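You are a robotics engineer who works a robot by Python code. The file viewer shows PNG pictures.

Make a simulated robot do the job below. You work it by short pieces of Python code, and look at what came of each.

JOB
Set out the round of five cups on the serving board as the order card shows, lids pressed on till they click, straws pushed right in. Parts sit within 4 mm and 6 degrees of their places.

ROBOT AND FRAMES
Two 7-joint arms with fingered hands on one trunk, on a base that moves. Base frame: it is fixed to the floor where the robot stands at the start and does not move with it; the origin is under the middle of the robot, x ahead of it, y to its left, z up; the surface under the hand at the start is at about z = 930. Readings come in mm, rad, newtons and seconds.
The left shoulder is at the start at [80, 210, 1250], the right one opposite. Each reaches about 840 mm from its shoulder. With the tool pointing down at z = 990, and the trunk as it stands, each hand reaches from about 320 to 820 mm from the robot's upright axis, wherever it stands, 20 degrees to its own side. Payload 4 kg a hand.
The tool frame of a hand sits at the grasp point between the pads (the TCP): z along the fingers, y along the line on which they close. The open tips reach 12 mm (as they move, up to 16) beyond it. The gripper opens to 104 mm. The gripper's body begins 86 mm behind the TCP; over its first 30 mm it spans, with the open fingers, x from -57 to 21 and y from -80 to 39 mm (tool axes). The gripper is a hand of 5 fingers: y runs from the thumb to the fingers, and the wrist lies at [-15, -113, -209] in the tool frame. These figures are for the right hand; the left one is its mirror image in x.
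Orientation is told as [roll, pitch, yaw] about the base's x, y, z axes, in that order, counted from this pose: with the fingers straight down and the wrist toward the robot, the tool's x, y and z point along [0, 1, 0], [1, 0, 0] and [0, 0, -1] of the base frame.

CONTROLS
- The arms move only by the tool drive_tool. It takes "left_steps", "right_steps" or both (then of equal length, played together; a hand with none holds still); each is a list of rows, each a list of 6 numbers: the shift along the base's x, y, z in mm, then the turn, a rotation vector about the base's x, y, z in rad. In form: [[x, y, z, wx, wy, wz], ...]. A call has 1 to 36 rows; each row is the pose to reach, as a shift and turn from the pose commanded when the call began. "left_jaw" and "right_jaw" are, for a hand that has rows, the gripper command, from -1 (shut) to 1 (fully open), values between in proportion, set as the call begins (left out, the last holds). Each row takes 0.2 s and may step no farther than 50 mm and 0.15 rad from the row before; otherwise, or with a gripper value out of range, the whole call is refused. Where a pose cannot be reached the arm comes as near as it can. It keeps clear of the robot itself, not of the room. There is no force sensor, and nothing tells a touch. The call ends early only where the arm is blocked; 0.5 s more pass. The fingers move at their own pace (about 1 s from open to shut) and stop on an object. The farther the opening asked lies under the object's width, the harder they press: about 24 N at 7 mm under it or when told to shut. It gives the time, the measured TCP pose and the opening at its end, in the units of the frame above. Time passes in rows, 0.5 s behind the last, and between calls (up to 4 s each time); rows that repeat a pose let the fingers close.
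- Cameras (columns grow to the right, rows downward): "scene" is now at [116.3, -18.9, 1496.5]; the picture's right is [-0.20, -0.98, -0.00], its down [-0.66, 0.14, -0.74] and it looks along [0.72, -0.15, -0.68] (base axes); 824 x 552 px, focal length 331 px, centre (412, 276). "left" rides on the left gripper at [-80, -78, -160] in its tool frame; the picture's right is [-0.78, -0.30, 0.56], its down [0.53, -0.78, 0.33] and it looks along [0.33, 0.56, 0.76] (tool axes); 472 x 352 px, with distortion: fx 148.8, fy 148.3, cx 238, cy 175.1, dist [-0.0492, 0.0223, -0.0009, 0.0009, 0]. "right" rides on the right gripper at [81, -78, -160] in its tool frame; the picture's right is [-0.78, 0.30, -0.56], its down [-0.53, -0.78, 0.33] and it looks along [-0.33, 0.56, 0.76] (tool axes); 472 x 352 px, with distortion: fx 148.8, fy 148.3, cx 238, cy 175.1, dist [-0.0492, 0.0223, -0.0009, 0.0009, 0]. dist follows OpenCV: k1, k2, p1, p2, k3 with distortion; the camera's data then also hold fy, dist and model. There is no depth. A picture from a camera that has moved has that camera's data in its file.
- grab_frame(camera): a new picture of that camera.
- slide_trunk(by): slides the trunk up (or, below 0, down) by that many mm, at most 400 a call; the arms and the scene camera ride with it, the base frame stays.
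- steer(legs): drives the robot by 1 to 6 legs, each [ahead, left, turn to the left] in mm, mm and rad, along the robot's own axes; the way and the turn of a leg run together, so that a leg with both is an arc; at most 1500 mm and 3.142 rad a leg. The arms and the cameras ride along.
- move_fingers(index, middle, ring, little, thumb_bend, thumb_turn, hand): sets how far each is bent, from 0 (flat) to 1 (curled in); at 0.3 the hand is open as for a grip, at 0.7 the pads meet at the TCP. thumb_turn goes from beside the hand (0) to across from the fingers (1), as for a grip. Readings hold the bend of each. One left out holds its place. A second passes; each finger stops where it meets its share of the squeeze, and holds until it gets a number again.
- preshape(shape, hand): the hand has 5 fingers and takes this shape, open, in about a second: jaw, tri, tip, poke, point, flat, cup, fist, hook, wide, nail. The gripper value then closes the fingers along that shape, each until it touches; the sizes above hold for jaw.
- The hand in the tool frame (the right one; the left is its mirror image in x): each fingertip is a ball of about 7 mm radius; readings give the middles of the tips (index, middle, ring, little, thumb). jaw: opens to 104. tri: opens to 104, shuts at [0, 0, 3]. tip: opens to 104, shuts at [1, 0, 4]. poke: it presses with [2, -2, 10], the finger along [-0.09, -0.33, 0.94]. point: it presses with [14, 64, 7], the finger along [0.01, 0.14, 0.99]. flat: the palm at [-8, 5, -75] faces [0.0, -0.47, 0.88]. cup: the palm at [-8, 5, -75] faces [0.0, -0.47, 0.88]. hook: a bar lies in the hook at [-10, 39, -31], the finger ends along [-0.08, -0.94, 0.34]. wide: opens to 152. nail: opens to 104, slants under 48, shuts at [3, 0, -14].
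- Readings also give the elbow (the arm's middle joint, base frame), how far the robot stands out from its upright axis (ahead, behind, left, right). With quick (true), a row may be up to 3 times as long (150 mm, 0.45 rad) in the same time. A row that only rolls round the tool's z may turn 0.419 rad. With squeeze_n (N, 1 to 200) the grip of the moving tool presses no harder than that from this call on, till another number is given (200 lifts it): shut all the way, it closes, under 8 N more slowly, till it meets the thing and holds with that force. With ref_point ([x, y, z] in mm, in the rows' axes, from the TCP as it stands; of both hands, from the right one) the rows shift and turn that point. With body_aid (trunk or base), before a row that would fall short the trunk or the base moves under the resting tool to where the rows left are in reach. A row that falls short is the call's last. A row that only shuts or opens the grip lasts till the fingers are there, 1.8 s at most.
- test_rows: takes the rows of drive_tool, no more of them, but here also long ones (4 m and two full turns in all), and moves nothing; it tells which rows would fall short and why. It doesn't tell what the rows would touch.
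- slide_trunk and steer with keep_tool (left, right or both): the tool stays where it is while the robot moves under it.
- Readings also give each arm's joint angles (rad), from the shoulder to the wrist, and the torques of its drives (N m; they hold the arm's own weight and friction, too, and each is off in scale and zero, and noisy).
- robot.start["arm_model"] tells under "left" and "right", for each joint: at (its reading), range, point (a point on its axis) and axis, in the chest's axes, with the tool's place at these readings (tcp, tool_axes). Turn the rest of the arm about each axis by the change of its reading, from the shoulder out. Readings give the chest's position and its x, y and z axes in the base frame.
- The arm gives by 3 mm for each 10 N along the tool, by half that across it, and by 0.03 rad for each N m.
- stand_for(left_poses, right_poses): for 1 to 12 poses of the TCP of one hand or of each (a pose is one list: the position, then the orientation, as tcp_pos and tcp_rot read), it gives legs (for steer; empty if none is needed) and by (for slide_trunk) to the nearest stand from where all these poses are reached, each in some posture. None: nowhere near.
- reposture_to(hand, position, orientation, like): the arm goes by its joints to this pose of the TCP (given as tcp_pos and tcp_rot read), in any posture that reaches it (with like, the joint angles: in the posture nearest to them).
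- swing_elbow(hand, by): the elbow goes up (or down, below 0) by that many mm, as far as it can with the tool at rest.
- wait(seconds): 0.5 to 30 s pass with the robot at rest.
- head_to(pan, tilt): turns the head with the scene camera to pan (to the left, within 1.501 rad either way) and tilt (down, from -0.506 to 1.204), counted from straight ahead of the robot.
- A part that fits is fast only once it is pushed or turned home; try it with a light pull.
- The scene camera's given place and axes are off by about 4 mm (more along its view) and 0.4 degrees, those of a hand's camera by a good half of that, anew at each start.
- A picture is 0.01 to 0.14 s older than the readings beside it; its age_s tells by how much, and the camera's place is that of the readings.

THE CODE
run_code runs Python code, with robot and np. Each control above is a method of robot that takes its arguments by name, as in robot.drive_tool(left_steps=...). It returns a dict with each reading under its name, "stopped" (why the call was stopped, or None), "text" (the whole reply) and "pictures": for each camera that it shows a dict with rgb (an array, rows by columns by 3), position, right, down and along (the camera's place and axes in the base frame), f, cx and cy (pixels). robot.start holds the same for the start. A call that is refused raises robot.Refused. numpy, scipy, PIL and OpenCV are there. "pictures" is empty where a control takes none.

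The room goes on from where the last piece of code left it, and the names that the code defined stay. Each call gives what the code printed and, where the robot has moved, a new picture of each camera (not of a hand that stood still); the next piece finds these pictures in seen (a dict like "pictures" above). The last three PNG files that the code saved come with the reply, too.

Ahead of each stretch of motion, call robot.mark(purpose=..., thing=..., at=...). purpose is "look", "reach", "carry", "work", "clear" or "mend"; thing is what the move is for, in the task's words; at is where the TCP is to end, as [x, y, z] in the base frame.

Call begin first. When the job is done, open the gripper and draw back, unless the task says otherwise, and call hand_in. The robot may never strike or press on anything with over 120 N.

Request:
begin()

```text
The code runs in /workdir/runs/start0.
time: 0.0
left_tcp_pos: [457.7, 102.5, 1161.4]
left_tcp_rot: [0.002, 0.002, 0.0]
left_gripper_width: 103.6
left_shape: jaw
left_bend: [0.3, 0.3, 0.3, 0.3, 0.3, 0.97]
left_fingertips: [[-6.5, 58.3, 2.5], [10.7, 58.2, 2.8], [27.7, 60.8, -0.1], [43.0, 57.5, -19.0], [0.4, -58.7, 1.7]]
left_joint angles: [-0.901, 1.173, 0.634, 1.96, -0.941, -2.014, -0.443]
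left_joint torques: [-1.39, 8.64, -2.69, -0.01, 0.21, 0.5, 0.1]
left_elbow: [239.3, -10.0, 1117.9]
right_tcp_pos: [492.6, -274.1, 1173.6]
right_tcp_rot: [0.003, 0.002, 0.001]
right_gripper_width: 103.6
right_shape: jaw
right_bend: [0.3, 0.3, 0.3, 0.3, 0.3, 0.97]
right_fingertips: [[6.0, 57.9, 2.9], [-10.4, 58.9, 3.9], [-28.4, 59.0, 0.0], [-43.1, 56.8, -19.7], [0.4, -59.1, 2.2]]
right_joint angles: [0.757, 1.215, -0.59, 1.826, 0.843, -2.014, 0.41]
right_joint torques: [0.52, 11.59, 4.37, 1.42, -0.42, 0.82, -0.21]
right_elbow: [270.8, -407.2, 1130.8]
trunk travel left (down, up): [-625.0, 215.0]
robot x, y, heading: [1.8, 1.7, 0.003]
stands out: [570.0, 270.0, 299.0, 483.0]
chest position: [3.7, -1.5, 1249.3]
chest axes: [[1.0, 0.0, -0.0026], [0.0, 1.0, 0.0012], [0.0026, -0.0012, 1.0]]
head pan, tilt: [-0.204, 0.74]
at 0 s; pictures: scene, right, left
```

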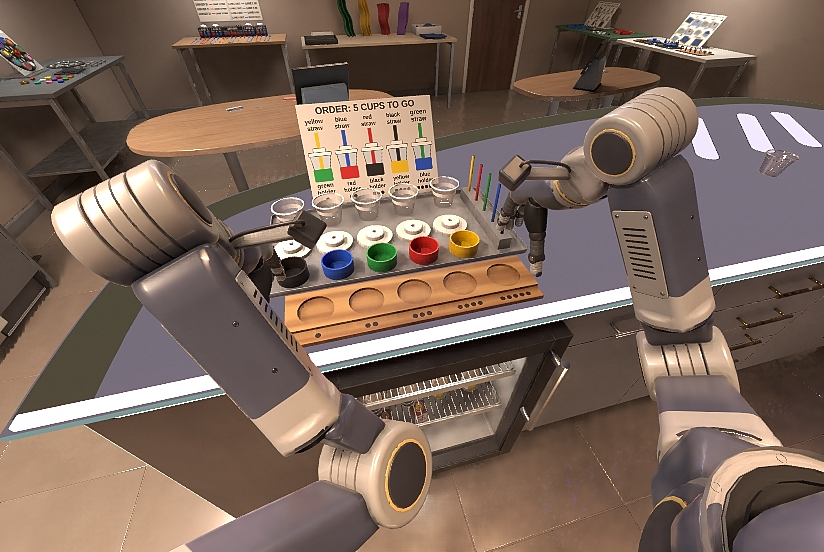

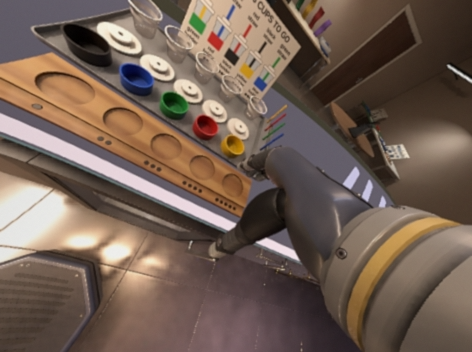

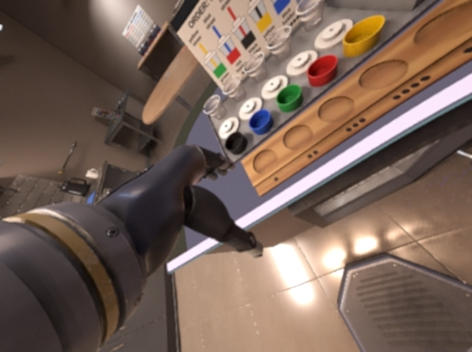

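```python
import numpy as np, cv2, os, json
from PIL import Image
print(robot.start.keys())
for k,v in robot.start.items():
    if k!='pictures' and k!='text': print(k, v)
for c,p in robot.start['pictures'].items():
    print(c, {k:v for k,v in p.items() if k!='rgb'})
def crop(pic, box, s, name):
    im=pic['rgb'] if isinstance(pic,dict) else pic
    x0,y0,x1,y1=box
    o=cv2.resize(np.ascontiguousarray(im[y0:y1,x0:x1]),None,fx=s,fy=s,interpolation=cv2.INTER_CUBIC)
    Image.fromarray(o).save(name)
    return o
P0=robot.start['pictures']
crop(P0['scene'],(260,80,560,360),4,'a.png')
crop(P0['scene'],(285,90,450,215),7,'b.png')
print(os.getcwd(), os.listdir('.'))
```

```text
dict_keys(['stopped', 'text', 'time', 'left_tcp_pos', 'left_tcp_rot', 'left_gripper_width', 'left_shape', 'left_bend', 'left_fingertips', 'left_joint angles', 'left_joint torques', 'left_elbow', 'right_tcp_pos', 'right_tcp_rot', 'right_gripper_width', 'right_shape', 'right_bend', 'right_fingertips', 'right_joint angles', 'right_joint torques', 'right_elbow', 'trunk travel left (down, up)', 'robot x, y, heading', 'stands out', 'chest position', 'chest axes', 'head pan, tilt', 'pictures', 'arm_model'])
stopped None
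time 0.0
left_tcp_pos [457.7, 102.5, 1161.4]
left_tcp_rot [0.002, 0.002, 0.0]
left_gripper_width 103.6
left_shape jaw
left_bend [0.3, 0.3, 0.3, 0.3, 0.3, 0.97]
left_fingertips [[-6.5, 58.3, 2.5], [10.7, 58.2, 2.8], [27.7, 60.8, -0.1], [43.0, 57.5, -19.0], [0.4, -58.7, 1.7]]
left_joint angles [-0.901, 1.173, 0.634, 1.96, -0.941, -2.014, -0.443]
left_joint torques [-1.39, 8.64, -2.69, -0.01, 0.21, 0.5, 0.1]
left_elbow [239.3, -10.0, 1117.9]
right_tcp_pos [492.6, -274.1, 1173.6]
right_tcp_rot [0.003, 0.002, 0.001]
right_gripper_width 103.6
right_shape jaw
right_bend [0.3, 0.3, 0.3, 0.3, 0.3, 0.97]
right_fingertips [[6.0, 57.9, 2.9], [-10.4, 58.9, 3.9], [-28.4, 59.0, 0.0], [-43.1, 56.8, -19.7], [0.4, -59.1, 2.2]]
right_joint angles [0.757, 1.215, -0.59, 1.826, 0.843, -2.014, 0.41]
right_joint torques [0.52, 11.59, 4.37, 1.42, -0.42, 0.82, -0.21]
right_elbow [270.8, -407.2, 1130.8]
trunk travel left (down, up) [-625.0, 215.0]
robot x, y, heading [1.8, 1.7, 0.003]
stands out [570.0, 270.0, 299.0, 483.0]
chest position [3.7, -1.5, 1249.3]
chest axes [[1.0, 0.0, -0.0026], [0.0, 1.0, 0.0012], [0.0026, -0.0012, 1.0]]
head pan, tilt [-0.204, 0.74]
arm_model {'left': {'at': [-0.90094, 1.17251, 0.63425, 1.95983, -0.94161, -2.01428, -0.44349], 'range': [[-1.8675, 1.8675], [-1.15192, 2.16421], [-2.56563, 2.56563], [0.03491, 2.56563], [-2.86234, 2.86234], [-2.00713, 2.00713], [-3.00197, 3.00197]], 'point': [[76.6, 211.6, 70.0], [76.8, 211.5, 0.0], [128.4, 146.5, -34.7], [235.6, -7.9, -130.5], [257.5, 41.9, -48.9], [337.1, 121.2, 121.4], [379.4, 121.2, 65.6]], 'axis': [[-0.0026, 0.0012, 1.0], [-0.7839, -0.6209, -0.0013], [-0.5732, 0.723, 0.3855], [-0.4902, -0.6796, 0.5457], [-0.39, -0.3889, -0.8346], [0.3417, -0.9028, 0.261], [-0.605, 0.0012, 0.7962]], 'slides': [False, False, False, False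, False, False, False], 'tcp': [451.4, 105.9, -87.4], 'tool_axes': [[0.0, 1.0, -0.0015], [1.0, 0.0, 0.004], [0.004, -0.0015, -1.0]]}, 'right': {'at': [0.75695, 1.21457, -0.5894, 1.82579, 0.84369, -2.01481, 0.41103], 'range': [[-1.8675, 1.8675], [-1.15192, 2.16421], [-2.56563, 2.56563], [0.03491, 2.56563], [-2.86234, 2.86234], [-2.00713, 2.00713], [-3.00197, 3.00197]], 'point': [[76.6, -208.4, 70.6], [76.8, -208.5, 0.6], [138.2, -266.4, -30.6], [269.6, -405.8, -118.9], [291.8, -359.7, -35.3], [373.3, -285.9, 136.6], [415.6, -286.0, 80.8]], 'axis': [[0.0026, -0.0012, -1.0], [-0.6867, -0.7269, -0.0009], [0.6822, -0.644, -0.3463], [-0.4312, -0.7368, 0.5208], [0.3994, 0.3616, 0.8424], [0.3177, -0.9166, 0.2428], [0.605, -0.0012, -0.7962]], 'slides': [False, False, False, False, False, False, False], 'tcp': [487.6, -271.2, -72.2], 'tool_axes': [[0.0004, 1.0, -0.0012], [1.0, -0.0004, 0.0041], [0.0041, -0.0012, -1.0]]}}
scene {'position': array([ 116.3,  -18.9, 1496.5]), 'right': array([-2.030e-01, -9.792e-01, -7.000e-04]), 'down': array([-0.6625,  0.1378, -0.7363]), 'along': array([ 0.7211, -0.149 , -0.6767]), 'f': 330.9, 'cx': 412.0, 'cy': 276.0, 'age_s': 0.09}
right {'position': array([ 415.9, -191.9, 1332.6]), 'right': array([ 0.296 , -0.7769,  0.5556]), 'down': array([-0.7774, -0.534 , -0.3325]), 'along': array([ 0.555 , -0.3335, -0.7621]), 'f': 148.8, 'cx': 238.0, 'cy': 175.1, 'fy': 148.3, 'dist': array([-0.0492,  0.0223, -0.0009,  0.0009,  0.    ]), 'model': 'radial', 'age_s': 0.062}
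left {'position': array([ 381. ,   22.5, 1321.6]), 'right': array([-0.2966, -0.7759, -0.5569]), 'down': array([-0.7774,  0.5348, -0.3312]), 'along': array([ 0.5547,  0.3347, -0.7617]), 'f': 148.8, 'cx': 238.0, 'cy': 175.1, 'fy': 148.3, 'dist': array([-0.0492,  0.0223, -0.0009,  0.0009,  0.    ]), 'model': 'radial', 'age_s': 0.095}
/workdir/runs/start0 ['now.json', '.link', '.new', 'a.png', '.mark', '.shown', 'printed.txt', 'pics', 'b.png']
at 0 s; pictures: a.png, b.png
```

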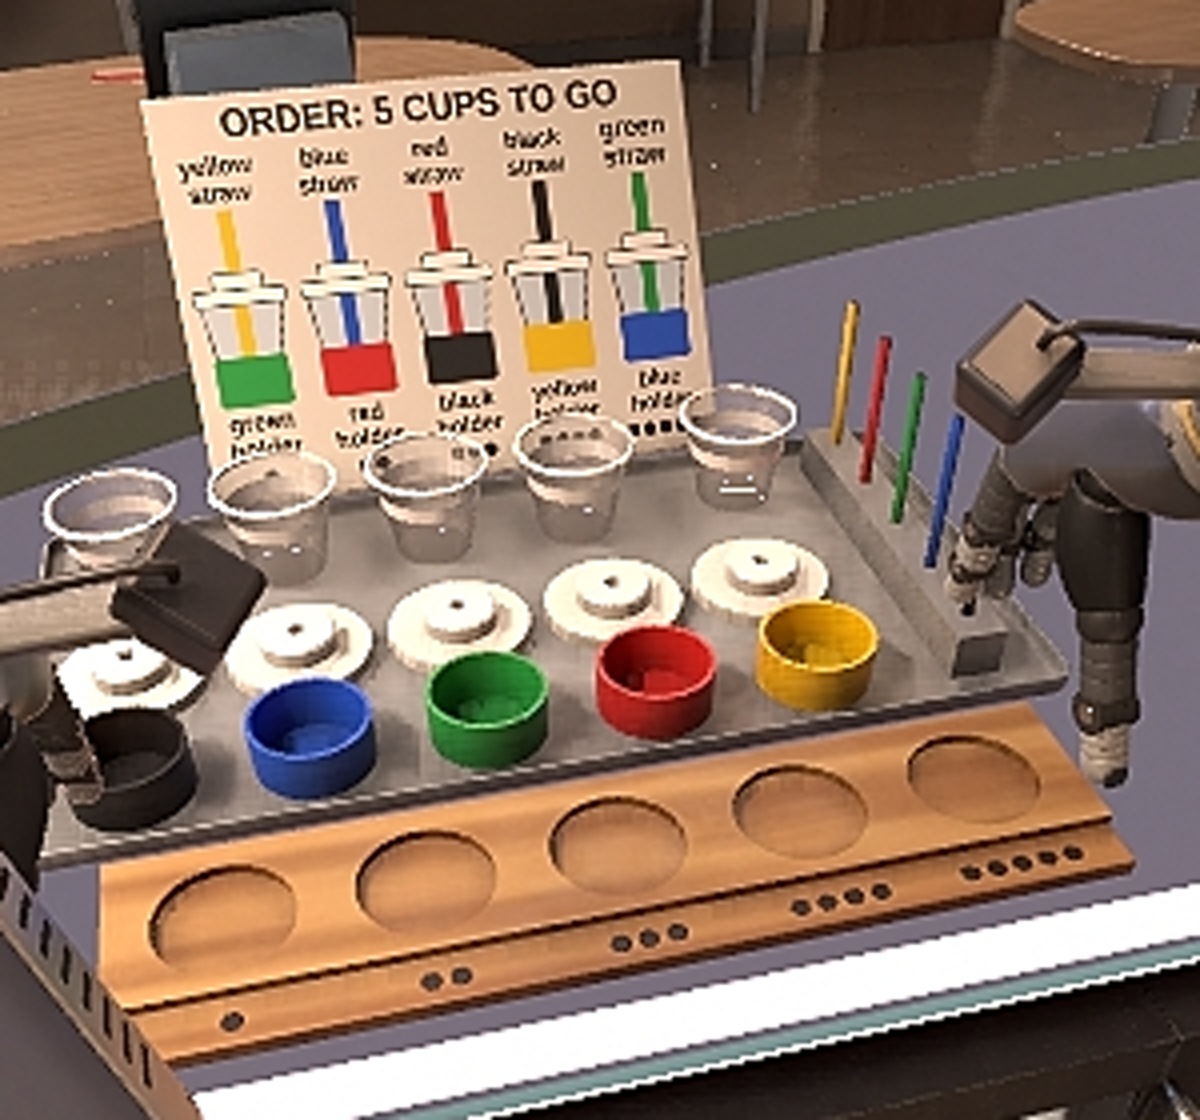

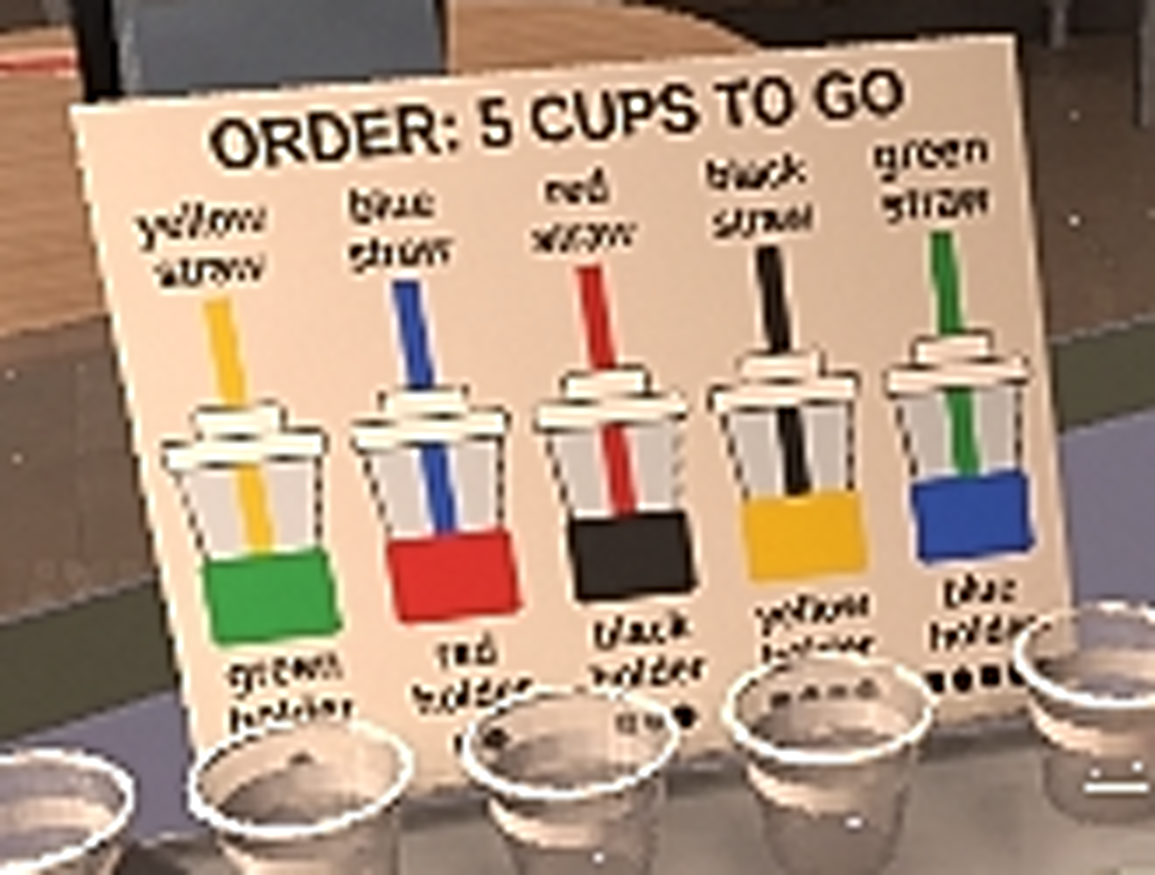

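```python
def proj(p, X):
    X=np.atleast_2d(np.array(X,float)); d=X-p['position']
    x=d@p['right']; y=d@p['down']; z=d@p['along']
    x=x/z; y=y/z
    if 'dist' in p:
        k1,k2,p1,p2,k3=p['dist']; r2=x*x+y*y
        f=1+k1*r2+k2*r2**2+k3*r2**3
        xd=x*f+2*p1*x*y+p2*(r2+2*x*x); yd=y*f+p1*(r2+2*y*y)+2*p2*x*y
        x,y=xd,yd
    return np.stack([p['f']*x+p['cx'], p.get('fy',p['f'])*y+p['cy']],1)
def ray(p,uv):
    uv=np.atleast_2d(np.array(uv,float))
    xd=(uv[:,0]-p['cx'])/p['f']; yd=(uv[:,1]-p['cy'])/p.get('fy',p['f'])
    x,y=xd.copy(),yd.copy()
    if 'dist' in p:
        k1,k2,p1,p2,k3=p['dist']
        for _ in range(30):
            r2=x*x+y*y; f=1+k1*r2+k2*r2**2+k3*r2**3
            x=(xd-(2*p1*x*y+p2*(r2+2*x*x)))/f; y=(yd-(p1*(r2+2*y*y)+2*p2*x*y))/f
    d=x[:,None]*p['right']+y[:,None]*p['down']+p['along']
    return d/np.linalg.norm(d,axis=1,keepdims=True)
def onz(p,uv,z):
    d=ray(p,uv); t=(z-p['position'][2])/d[:,2]
    return p['position']+t[:,None]*d
def tri(obs):
    A=np.zeros((3,3)); b=np.zeros(3)
    for p,uv in obs:
        d=ray(p,uv)[0]; M=np.eye(3)-np.outer(d,d); A+=M; b+=M@p['position']
    X=np.linalg.solve(A,b)
    return X,[np.round(proj(p,X)[0]-uv,1) for p,uv in obs]
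def ortho(p,z,xr,yr,s=2):
    # top-down view: image right = -y, image up = +x
    ys=np.arange(yr[1],yr[0],-1/s); xs=np.arange(xr[1],xr[0],-1/s)
    Y,X=np.meshgrid(ys,xs); pts=np.stack([X.ravel(),Y.ravel(),np.full(X.size,z)],1)
    uv=proj(p,pts).astype(np.float32)
    o=cv2.remap(np.ascontiguousarray(p['rgb']),uv[:,0].reshape(X.shape),uv[:,1].reshape(X.shape),cv2.INTER_CUBIC)
    return o
def grid(o,xr,yr,s,step=50):
    o=o.copy()
    for x in range(int(np.ceil(xr[0]/step))*step,int(xr[1])+1,step):
        r=int((xr[1]-x)*s); cv2.line(o,(0,r),(12,r),(0,255,255),1); cv2.putText(o,str(x),(14,r+4),0,0.4,(0,255,255),1)
    for y in range(int(np.ceil(yr[0]/step))*step,int(yr[1])+1,step):
        c=int((yr[1]-y)*s); cv2.line(o,(c,0),(c,12),(0,255,255),1); cv2.putText(o,str(y),(c-10,24),0,0.4,(0,255,255),1)
    for x in range(int(np.ceil(xr[0]/step))*step,int(xr[1])+1,step):
      for y in range(int(np.ceil(yr[0]/step))*step,int(yr[1])+1,step):
        cv2.circle(o,(int((yr[1]-y)*s),int((xr[1]-x)*s)),1,(0,255,255),-1)
    return o
crop(P0['right'],(0,0,320,230),4,'a.png')
crop(P0['left'],(170,0,472,210),4,'b.png')
xr=(450,900);yr=(-400,200)
Image.fromarray(grid(ortho(P0['scene'],942,xr,yr,2),xr,yr,2)).save('c.png')
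```

```text
at 0 s; pictures: a.png, b.png, c.png
```

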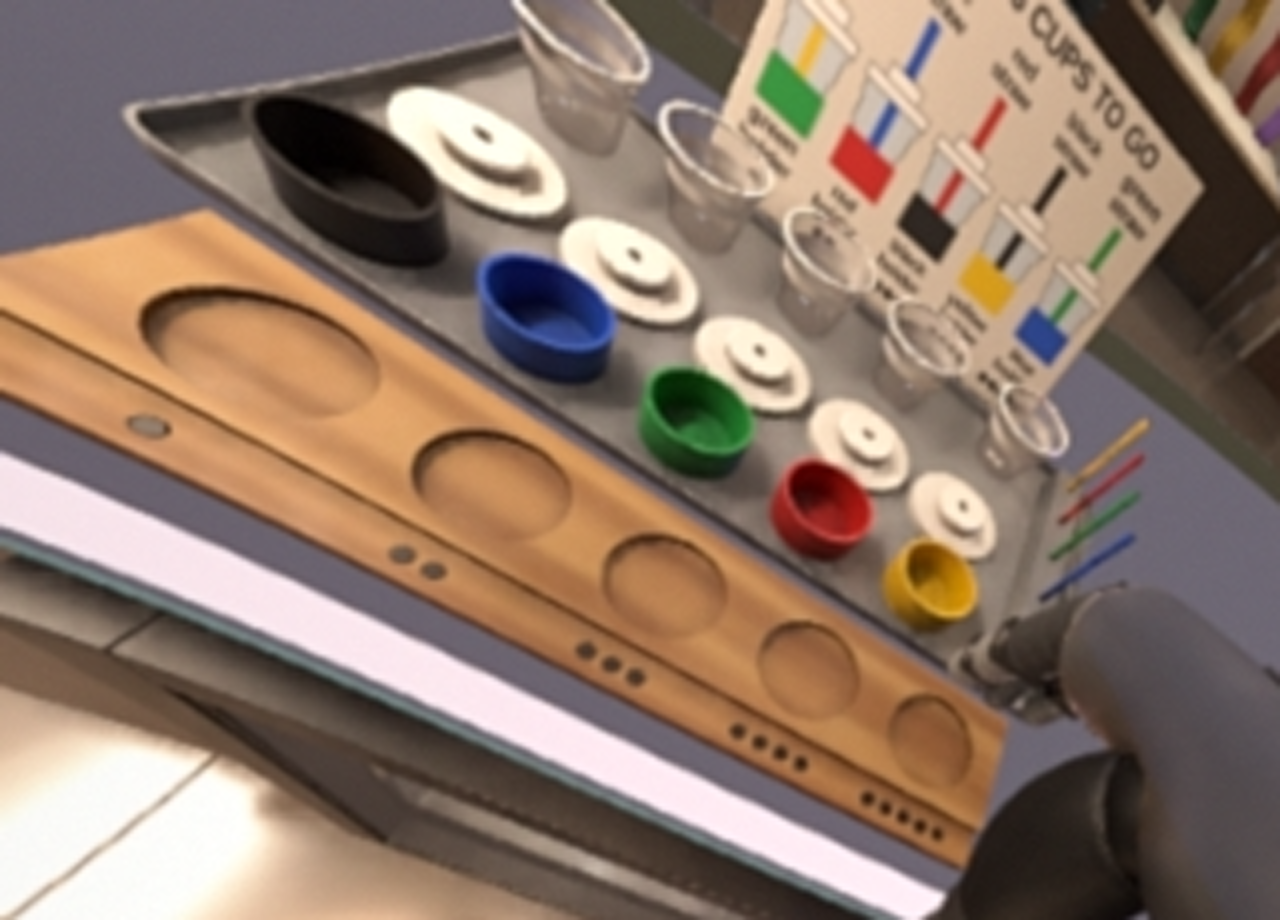

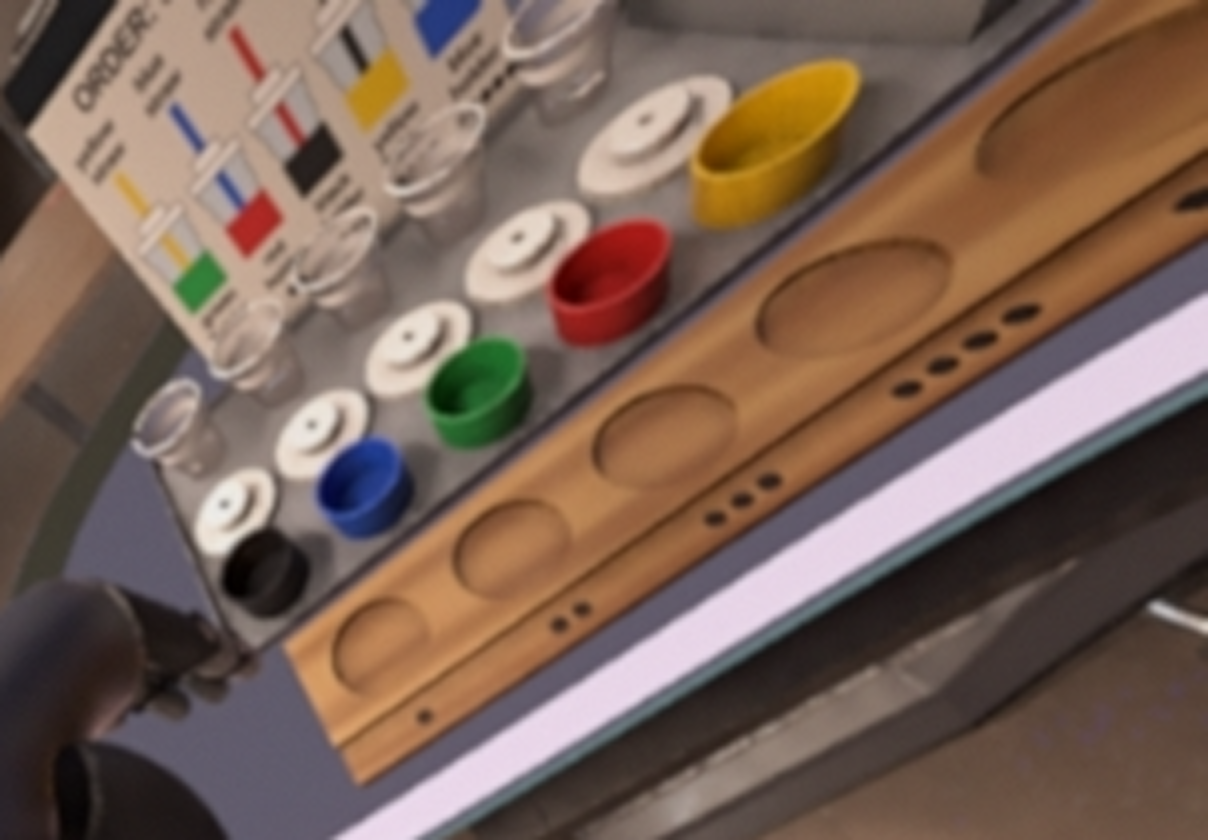

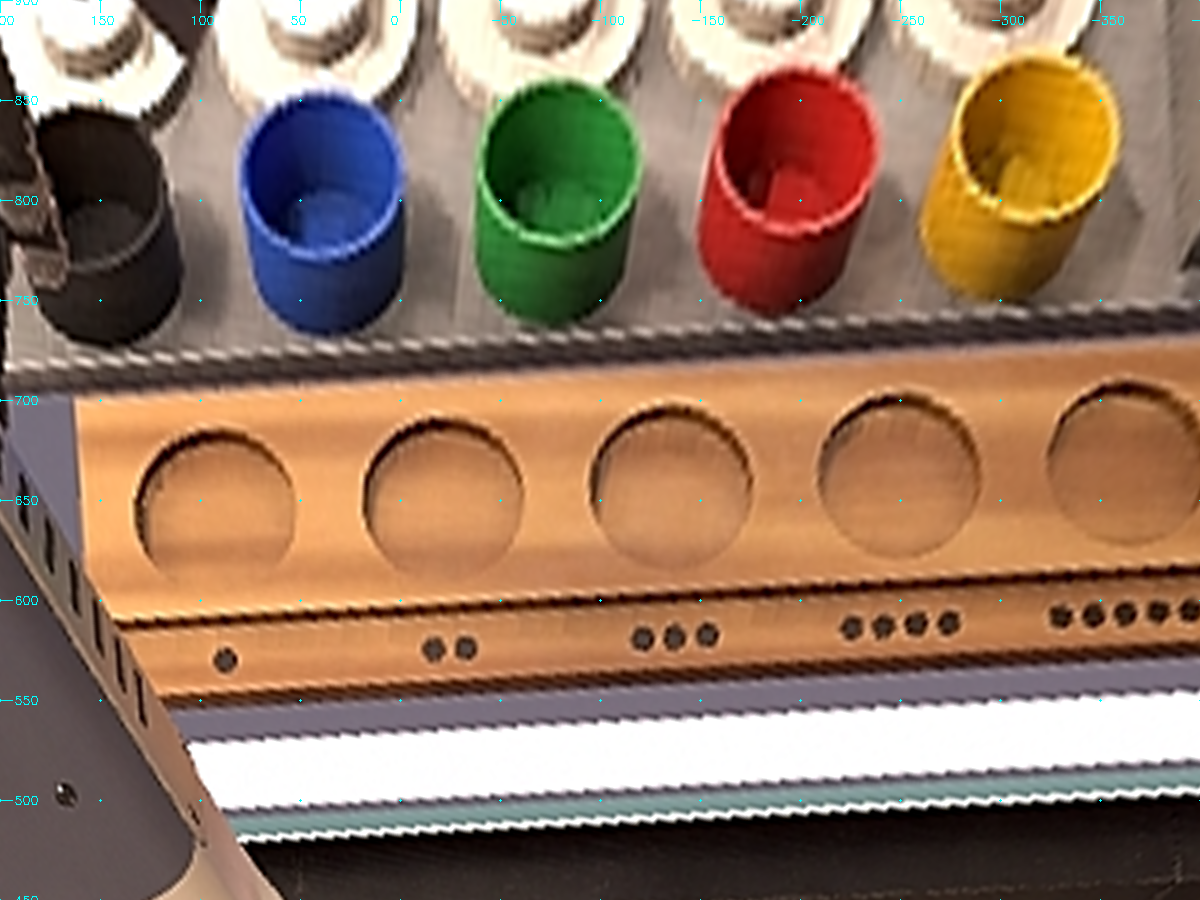

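```python
def U(X,Y,x0,y0,s): return np.array([x0+(X+0.5)/s-0.5, y0+(Y+0.5)/s-0.5])
S=lambda X,Y:(P0['scene'],U(X,Y,260,80,4)); Rr=lambda X,Y:(P0['right'],U(X,Y,0,0,4)); Ll=lambda X,Y:(P0['left'],U(X,Y,170,0,4))
np.set_printoptions(precision=1,suppress=True,linewidth=160)
for a,b,c in zip([(125,657),(295,630),(457,605),(610,582),(759,560)],[(483,134),(634,256),(760,351),(868,435),(963,507)],[(224,504),(313,426),(408,338),(517,238),(645,121)]):
    print('lid',*tri([S(*a),Rr(*b),Ll(*c)]))
print('dot1',*tri([S(232,1021),Rr(149,425),Ll(425,717)]))
print('dot3',*tri([S(650,938),Rr(612,664),Ll(742,500)]))
print('dot2a',*tri([S(433,981),Rr(402,555),Ll(560,625)]))
print('dot4a',*tri([S(802,907),Rr(739,732),Ll(907,389)]))
print('dot4d',*tri([S(881,891),Rr(801,764),Ll(1022,315)]))
print('dot5',*tri([S(1022,863),Rr(902,816)]))
print('boardcorner',*tri([S(101,868),Rr(208,210),Ll(283,645)]))
for n,a,b in [('y',(853,301),(1146,423)),('r',(886,337),(1142,459)),('g',(920,374),(1138,496))]:
    print(n,*tri([S(*a),Rr(*b)]))
for n,a,b in [('y',(837,443),(1069,490)),('r',(866,481),(1061,522)),('g',(898,521),(1052,557)),('b',(931,566),(1042,597))]:
    print(n,*tri([S(*a),Rr(*b)]))
print('card tl',*tri([S(142,101),Ll(28,131)]))
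print('card tr',*tri([S(680,61),Rr(1203,187)]))
```

```text
lid [870.1 151.8 964.7] [array([0.6, 0.4]), array([ 0.3, -2.3]), array([0.6, 0.9])]
lid [870.  40. 968.] [array([0.7, 1. ]), array([ 0.5, -2.1]), array([0.5, 0.7])]
lid [877.5 -69.2 968. ] [array([0.1, 0.9]), array([ 0.7, -1.9]), array([0.8, 0.6])]
lid [ 882.3 -178.6  968.7] [array([0.3, 0.9]), array([ 0.8, -2. ]), array([1., 1.])]
lid [ 886.9 -287.9  969.5] [array([-0.1,  0.9]), array([ 0.8, -1.5]), array([1.1, 0.8])]
dot1 [564.6  84.5 949. ] [array([ 0.8, -0.1]), array([ 0.9, -1.7]), array([0.5, 1.3])]
dot3 [ 573.5 -136.3  953. ] [array([ 0.3, -0.6]), array([ 0.6, -1.2]), array([1. , 1.6])]
dot2a [568.1 -18.8 951.5] [array([ 0.6, -0.3]), array([ 0.7, -1.6]), array([0.8, 1.4])]
dot4a [ 576.7 -222.   954.7] [array([-0.1, -0.5]), array([ 0.6, -1.2]), array([1.7, 1.5])]
dot4d [ 578.5 -268.2  955.4] [array([-0.2, -0.4]), array([ 0.6, -1. ]), array([1.9, 1.3])]
dot5 [ 576.7 -349.5  961.3] [array([-0.4, -0. ]), array([0.2, 0.2])]
boardcorner [685.3 156.7 954.5] [array([ 0.6, -0.2]), array([ 0.5, -2.1]), array([0.7, 1.3])]
y [1052.3 -401.2 1077.3] [array([-0.7,  2.5]), array([ 1.7, -1. ])]
r [ 983.9 -403.3 1078.6] [array([-0.4,  2.5]), array([ 1.5, -1.1])]
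g [ 882.9 -388.1 1099.4] [array([0.2, 2.3]), array([ 1.2, -1.4])]
y [ 954.3 -366.4 1015.9] [array([0.6, 1.6]), array([ 0.5, -1.2])]
r [ 883.  -361.8 1026.7] [array([0.7, 1. ]), array([ 0.2, -0.9])]
g [ 820.  -359.3 1034.6] [array([0.4, 0.4]), array([-0. , -0.4])]
b [ 784.9 -369.4 1021.9] [array([0., 0.]), array([-0., -0.])]
card tl [1237.5  104.1 1204.4] [array([0.4, 0. ]), array([-0.2,  0.2])]
card tr [1289.4 -317.7 1192.3] [array([-1.1,  1.7]), array([ 1.5, -0.4])]
at 0 s; pictures: none, as the robot has not moved
```

```python
crop(P0['right'],(0,100,300,352),4,'a.png')
crop(P0['left'],(172,100,472,352),4,'b.png')
crop(P0['scene'],(280,290,700,552),3,'c.png')
```

```text
at 0 s; pictures: a.png, b.png, c.png
```

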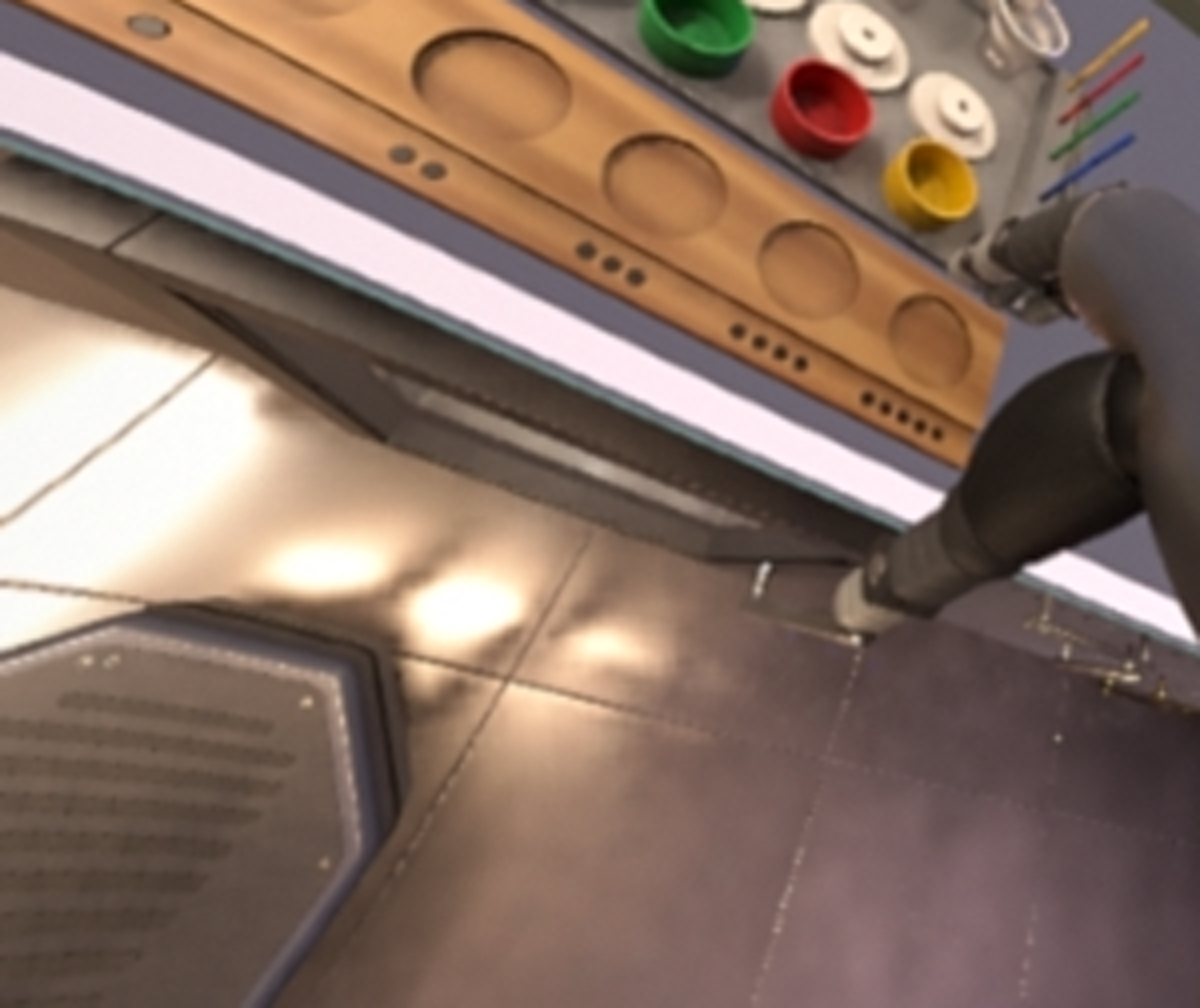

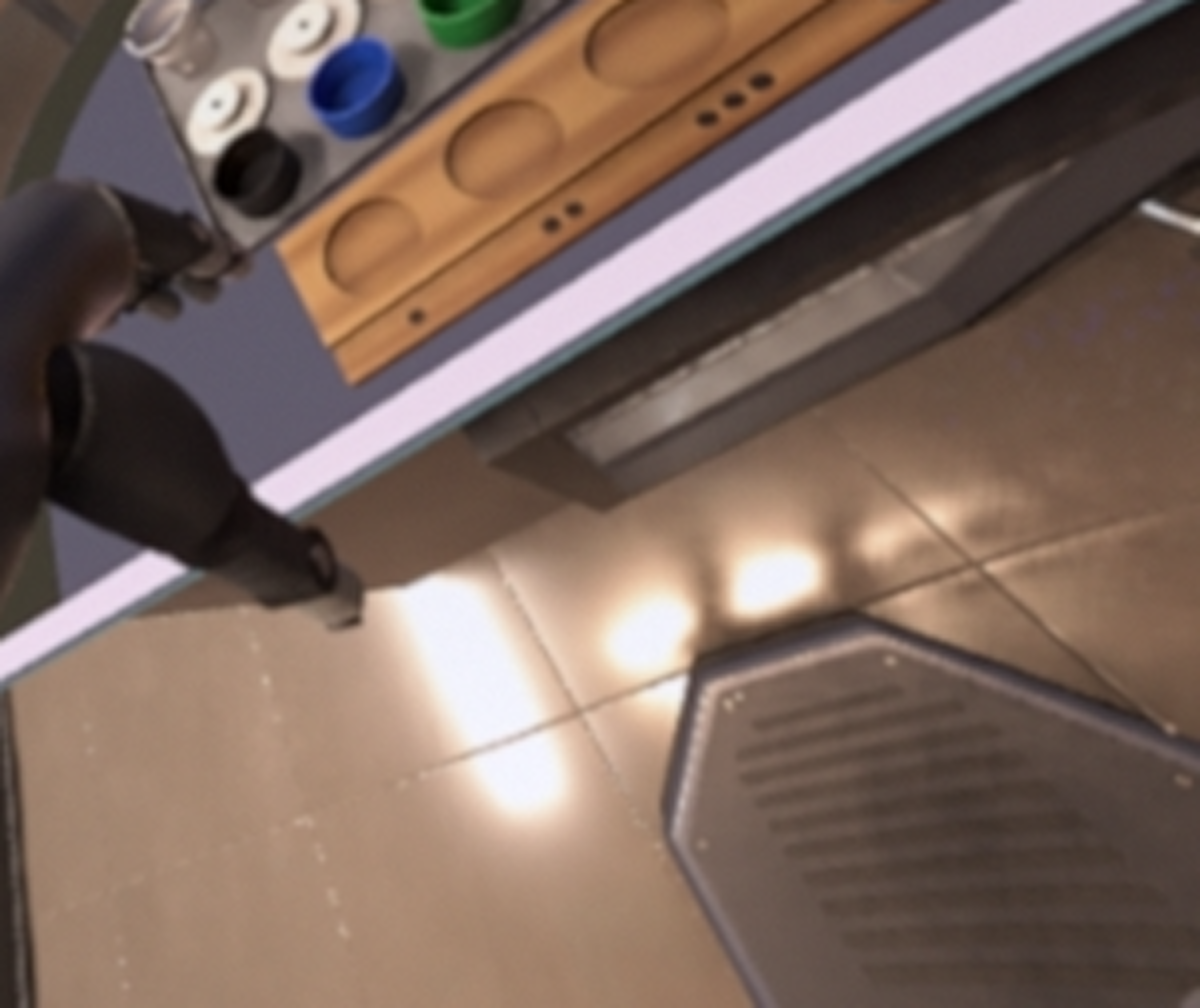

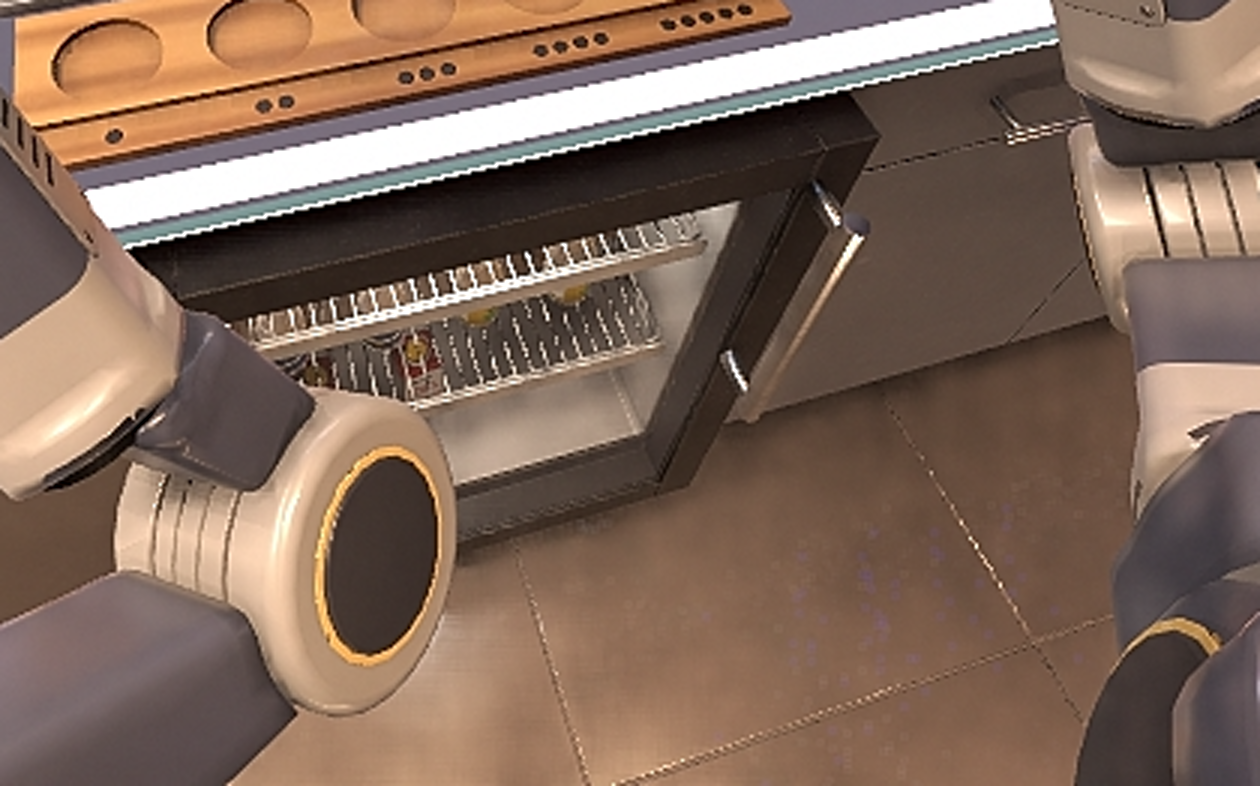

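```python
S2=lambda X,Y:(P0['scene'],U(X,Y,280,290,3)); R2=lambda X,Y:(P0['right'],U(X,Y,0,100,4)); L2=lambda X,Y:(P0['left'],U(X,Y,172,100,4))
print('base screw R',*tri([R2(306,702),L2(890,660)]))
print('base screw R2',*tri([R2(324,862),L2(1181,779)]))
print('fridge bl',*tri([R2(386,441),L2(607,511)]))
print('fridge br',*tri([R2(705,560),L2(965,325),S2(662,490)]))
print('handle low',*tri([R2(766,566),L2(1145,207),S2(728,353)]))
print('handle lowout',*tri([R2(757,596),S2(745,390)]))
print(onz(P0['right'],U(390,660,0,100,4),50),onz(P0['right'],U(390,660,0,100,4),150))
print('handle top', [onz(P0['scene'],U(857,224,280,290,3),z) for z in (600,650,700,750)])
print('edge',onz(P0['scene'],[U(140,245,280,290,3),U(1050,40,280,290,3)],930))
print(robot.test_rows.__doc__)
```

```text
base screw R [218.1 -86.8 296.7] [array([ 0.6, -0.8]), array([0.8, 0.7])]
base screw R2 [ 106.8 -199.   297.8] [array([ 0.7, -1.1]), array([1.7, 1.3])]
fridge bl [493.2 105.2 -36.5] [array([ 0.3, -0.4]), array([0.3, 0.4])]
fridge br [ 507.5 -437.7  163.6] [array([ 0.5, -0.6]), array([1.1, 1.1]), array([-0.3, -0.6])]
handle low [ 497.5 -426.8  552.4] [array([ 0.6, -0.6]), array([2.2, 0.8]), array([-0.8, -0.1])]
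handle lowout [ 460.7 -431.1  548.5] [array([-0.1, -0.1]), array([0.3, 0. ])]
[[ 230.9 -113.7   50. ]] [[ 245.3 -119.8  150. ]]
handle top [array([[ 578.3, -599.7,  600. ]]), array([[ 552.5, -567.3,  650. ]]), array([[ 526.8, -534.9,  700. ]]), array([[ 501. , -502.5,  750. ]])]
edge [[ 487.8   73.   930. ]
 [ 526.3 -619.7  930. ]]
None
at 0 s; pictures: none, as the robot has not moved
```

```python
print('cup1',*tri([S(110,507),Ll(167,418)]))
print('cup2',*tri([S(273,483),Rr(716,152),Ll(247,337)]))
print('cup3',*tri([S(426,461),Rr(828,250),Ll(335,250)]))
print('cup4',*tri([S(574,440),Rr(927,338),Ll(436,153)]))
print('cup5',*tri([S(738,414),Rr(1031,420)]))
for z in (1000,1010,1020,1030):
    print(z,onz(P0['scene'],[S(*a)[1] for a in [(110,507),(273,483),(426,461),(574,440),(738,414)]],z)[:,:2].tolist().__repr__()[:0], np.round(onz(P0['scene'],[S(*a)[1] for a in [(110,507),(273,483),(426,461),(574,440),(738,414)]],z)[:,:2]).tolist())
r=robot.stand_for(right_poses=[[985,-300,1000,0,0,0],[980,-180,1000,0,0,0],[650,90,1150,0,0,0]],left_poses=[[965,150,1000,0,0,0],[970,40,1000,0,0,0]])
print(r)
r=robot.stand_for(right_poses=[[985,-300,1000,0,0,0]])
print(r)
```

```text
cup1 [ 988.8  157.8 1011.7] [array([ 0.5, -0.3]), array([-0.2,  0.4])]
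cup2 [ 976.8   43.6 1018.5] [array([0.7, 1.4]), array([ 0.8, -2.6]), array([0.4, 0.8])]
cup3 [ 977.8  -63.9 1021.5] [array([0.4, 1.9]), array([ 1. , -2.2]), array([0.4, 0.4])]
cup4 [ 985.1 -172.6 1019.7] [array([0.2, 2.7]), array([ 1.2, -2. ]), array([ 0.3, -0.1])]
cup5 [ 973.7 -294.  1034.6] [array([0.4, 2.3]), array([ 1. , -1.6])]
1000  [[1008.0, 163.0], [1019.0, 48.0], [1029.0, -66.0], [1038.0, -182.0], [1053.0, -318.0]]
1010  [[990.0, 160.0], [1001.0, 47.0], [1010.0, -65.0], [1020.0, -178.0], [1035.0, -312.0]]
1020  [[973.0, 156.0], [983.0, 45.0], [992.0, -64.0], [1001.0, -175.0], [1016.0, -305.0]]
1030  [[955.0, 152.0], [965.0, 44.0], [974.0, -63.0], [982.0, -172.0], [997.0, -299.0]]
{'stopped': None, 'text': 'legs: None\nby: None', 'legs': None, 'by': None, 'pictures': {}}
{'stopped': None, 'text': 'legs: [[150.0, -225.0, 0.0], [0.0, 0.0, 1.047]]\nby: 0.0', 'legs': [[150.0, -225.0, 0.0], [0.0, 0.0, 1.047]], 'by': 0.0, 'pictures': {}}
at 0 s; pictures: scene
```

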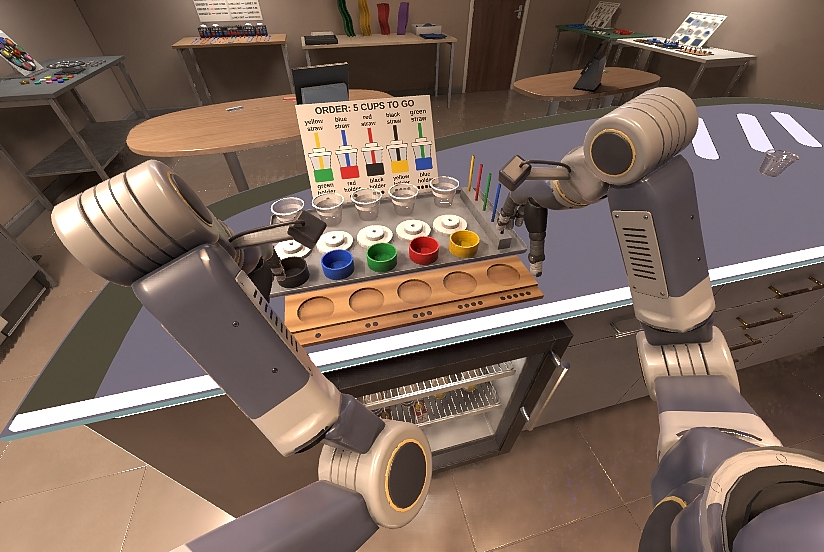

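```python
from scipy.spatial.transform import Rotation as Rot
R0=np.array([[0,1,0],[1,0,0],[0,0,-1]],float).T
def Rtool(rpy): return Rot.from_euler('xyz',rpy).as_matrix()@R0
def rpy_of(R): return Rot.from_matrix(R@R0.T).as_euler('xyz')
last=dict(robot.start)
def rowto(hand,pos,R,frm=None):
    p0,Rc=frm if frm else (np.array(last[hand+'_tcp_pos']),Rtool(last[hand+'_tcp_rot']))
    return list(np.array(pos)-p0)+list(Rot.from_matrix(R@Rc.T).as_rotvec())
D=np.radians
def virt(p,rpy,st=(190,-115,0.053)):
    Rz=Rot.from_euler('z',-st[2]).as_matrix()
    return Rz@(np.array(p,float)-[st[0],st[1],0]), Rz@Rtool(rpy)
for hand,p,rpy in [('right',[1015,-305,1000],[30,0,-45]),('right',[1001,-175,1000],[30,0,-45]),('left',[992,-64,1000],[-30,0,45]),('left',[973,156,1000],[-30,0,45]),('right',[1040,-400,1070],[45,0,-50]),('right',[890,-288,960],[0,0,0]),('right',[650,90,1130],[45,0,-30]),('right',[650,90,1130],[45,0,-50]),('right',[665,-355,1130],[45,0,-50]),('right',[665,-355,1000],[30,0,-45])]:
    q,R=virt(p,D(rpy))
    r=robot.test_rows(**{hand+'_steps':[rowto(hand,q,R)]})
    print(hand,p,rpy,r['text'])
print(r.keys())
```

```text
right [1015, -305, 1000] [30, 0, -45] every row is in reach
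right fingertips at the last pose, as now bent (base frame): [[857.0, -271.0, 1002.0], [847.0, -281.0, 993.0], [835.0, -292.0, 988.0], [817.0, -306.0, 997.0], [775.0, -188.0, 1000.0]]
right [1001, -175, 1000] [30, 0, -45] every row is in reach
right fingertips at the last pose, as now bent (base frame): [[850.0, -140.0, 1002.0], [840.0, -151.0, 993.0], [828.0, -162.0, 988.0], [810.0, -175.0, 997.0], [768.0, -57.0, 1000.0]]
left [992, -64, 1000] [-30, 0, 45] every row is in reach
left fingertips at the last pose, as now bent (base frame): [[850.0, 44.0, 1000.0], [841.0, 55.0, 991.0], [830.0, 68.0, 985.0], [813.0, 83.0, 994.0], [759.0, -30.0, 998.0]]
left [973, 156, 1000] [-30, 0, 45] every row is in reach
left fingertips at the last pose, as now bent (base frame): [[842.0, 265.0, 1000.0], [833.0, 276.0, 991.0], [823.0, 289.0, 985.0], [806.0, 304.0, 994.0], [752.0, 191.0, 998.0]]
right [1040, -400, 1070] [45, 0, -50] every row is in reach
right fingertips at the last pose, as now bent (base frame): [[873.0, -371.0, 1074.0], [865.0, -379.0, 1061.0], [853.0, -387.0, 1052.0], [832.0, -400.0, 1055.0], [799.0, -280.0, 1070.0]]
right [890, -288, 960] [0, 0, 0] every row is in reach
right fingertips at the last pose, as now bent (base frame): [[748.0, -206.0, 959.0], [748.0, -223.0, 958.0], [747.0, -240.0, 962.0], [744.0, -255.0, 981.0], [631.0, -205.0, 960.0]]
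right [650, 90, 1130] [45, 0, -30] right hand would fall short: row 1 (row 1: the arm would meet the other arm; short by 112.0 mm and 0.227 rad; the last pose is in reach with the trunk moved by -250.0 mm; with body_aid the robot looks for a place from which the rows are in reach)
right fingertips at the last pose, as now bent (base frame): [[522.0, 155.0, 1134.0], [517.0, 145.0, 1121.0], [508.0, 133.0, 1112.0], [494.0, 114.0, 1115.0], [421.0, 215.0, 1130.0]]
right [650, 90, 1130] [45, 0, -50] right hand would fall short: row 1 (row 1: the arm would meet the other arm; short by 152.0 mm and 0.401 rad; the last pose is in reach with the trunk moved by 200.0 mm; with body_aid the robot looks for a place from which the rows are in reach)
right fingertips at the last pose, as now bent (base frame): [[510.0, 139.0, 1134.0], [501.0, 131.0, 1121.0], [489.0, 122.0, 1112.0], [469.0, 110.0, 1115.0], [436.0, 230.0, 1130.0]]
right [665, -355, 1130] [45, 0, -50] every row is in reach
right fingertips at the last pose, as now bent (base frame): [[501.0, -306.0, 1134.0], [493.0, -314.0, 1121.0], [481.0, -323.0, 1112.0], [460.0, -335.0, 1115.0], [427.0, -215.0, 1130.0]]
right [665, -355, 1000] [30, 0, -45] every row is in reach
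right fingertips at the last pose, as now bent (base frame): [[505.0, -302.0, 1002.0], [495.0, -313.0, 993.0], [483.0, -324.0, 988.0], [465.0, -337.0, 997.0], [423.0, -219.0, 1000.0]]
dict_keys(['stopped', 'text', 'every row is in reach', 'right fingertips at the last pose, as now bent (base frame)', 'pictures'])
at 0 s; pictures: scene
```

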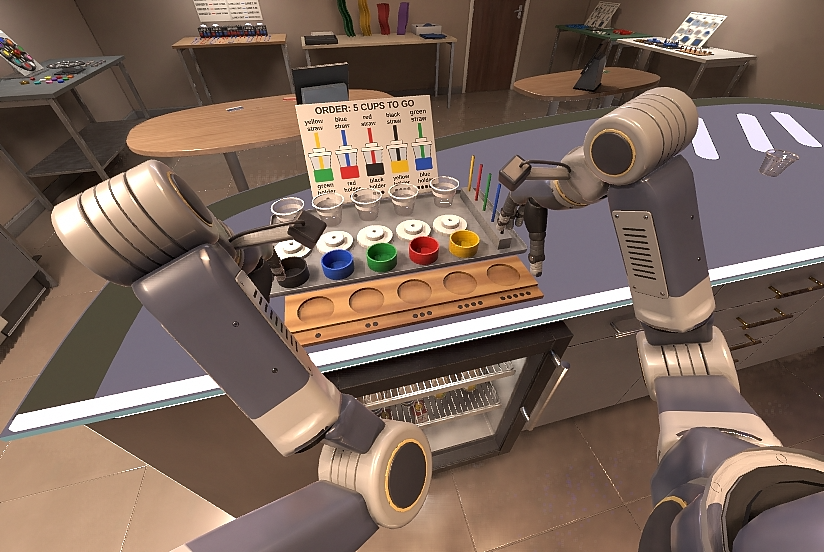

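```python
LOG=[]
def upd(r):
    for k,v in r.items():
        if k not in('pictures','text'): last[k]=v
    if r.get('stopped'): print('STOPPED',r['stopped'])
    return r
robot.mark(purpose='reach',thing='holders on the tray',at=[695,-362,1174])
r=upd(robot.steer(legs=[[186,-120,0.05]]))
print(r['text'])
```

```text
time: 2.2
left_tcp_pos: [641.5, 11.3, 1159.3]
left_tcp_rot: [0.002, 0.007, 0.048]
left_gripper_width: 103.6
left_shape: jaw
left_bend: [0.3, 0.3, 0.3, 0.3, 0.3, 0.97]
left_fingertips: [[-6.5, 58.3, 2.5], [10.7, 58.2, 2.8], [27.7, 60.8, -0.1], [43.0, 57.5, -19.0], [0.4, -58.7, 1.7]]
left_joint angles: [-0.899, 1.173, 0.634, 1.957, -0.942, -2.014, -0.443]
left_joint torques: [-1.3, 8.52, -3.03, 0.12, 0.14, 0.41, 0.08]
left_elbow: [425.9, -111.2, 1121.5]
right_tcp_pos: [695.9, -364.1, 1173.5]
right_tcp_rot: [0.003, 0.004, 0.045]
right_gripper_width: 103.6
right_shape: jaw
right_bend: [0.3, 0.3, 0.3, 0.3, 0.3, 0.97]
right_fingertips: [[6.0, 57.9, 2.9], [-10.4, 58.9, 3.9], [-28.4, 59.0, 0.0], [-43.1, 56.8, -19.7], [0.4, -59.1, 2.2]]
right_joint angles: [0.757, 1.215, -0.59, 1.822, 0.845, -2.014, 0.41]
right_joint torques: [0.81, 11.88, 5.05, 1.79, -0.33, 0.73, -0.15]
right_elbow: [482.8, -505.8, 1127.1]
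trunk travel left (down, up): [-625.0, 215.0]
robot x, y, heading: [188.9, -119.2, 0.05]
stands out: [572.0, 270.0, 298.0, 483.0]
chest position: [192.1, -115.1, 1250.4]
chest axes: [[0.9988, 0.0488, -0.0038], [-0.0488, 0.9988, 0.002], [0.0039, -0.0018, 1.0]]
head pan, tilt: [-0.204, 0.74]
at 2 s; pictures: scene, right, left
```

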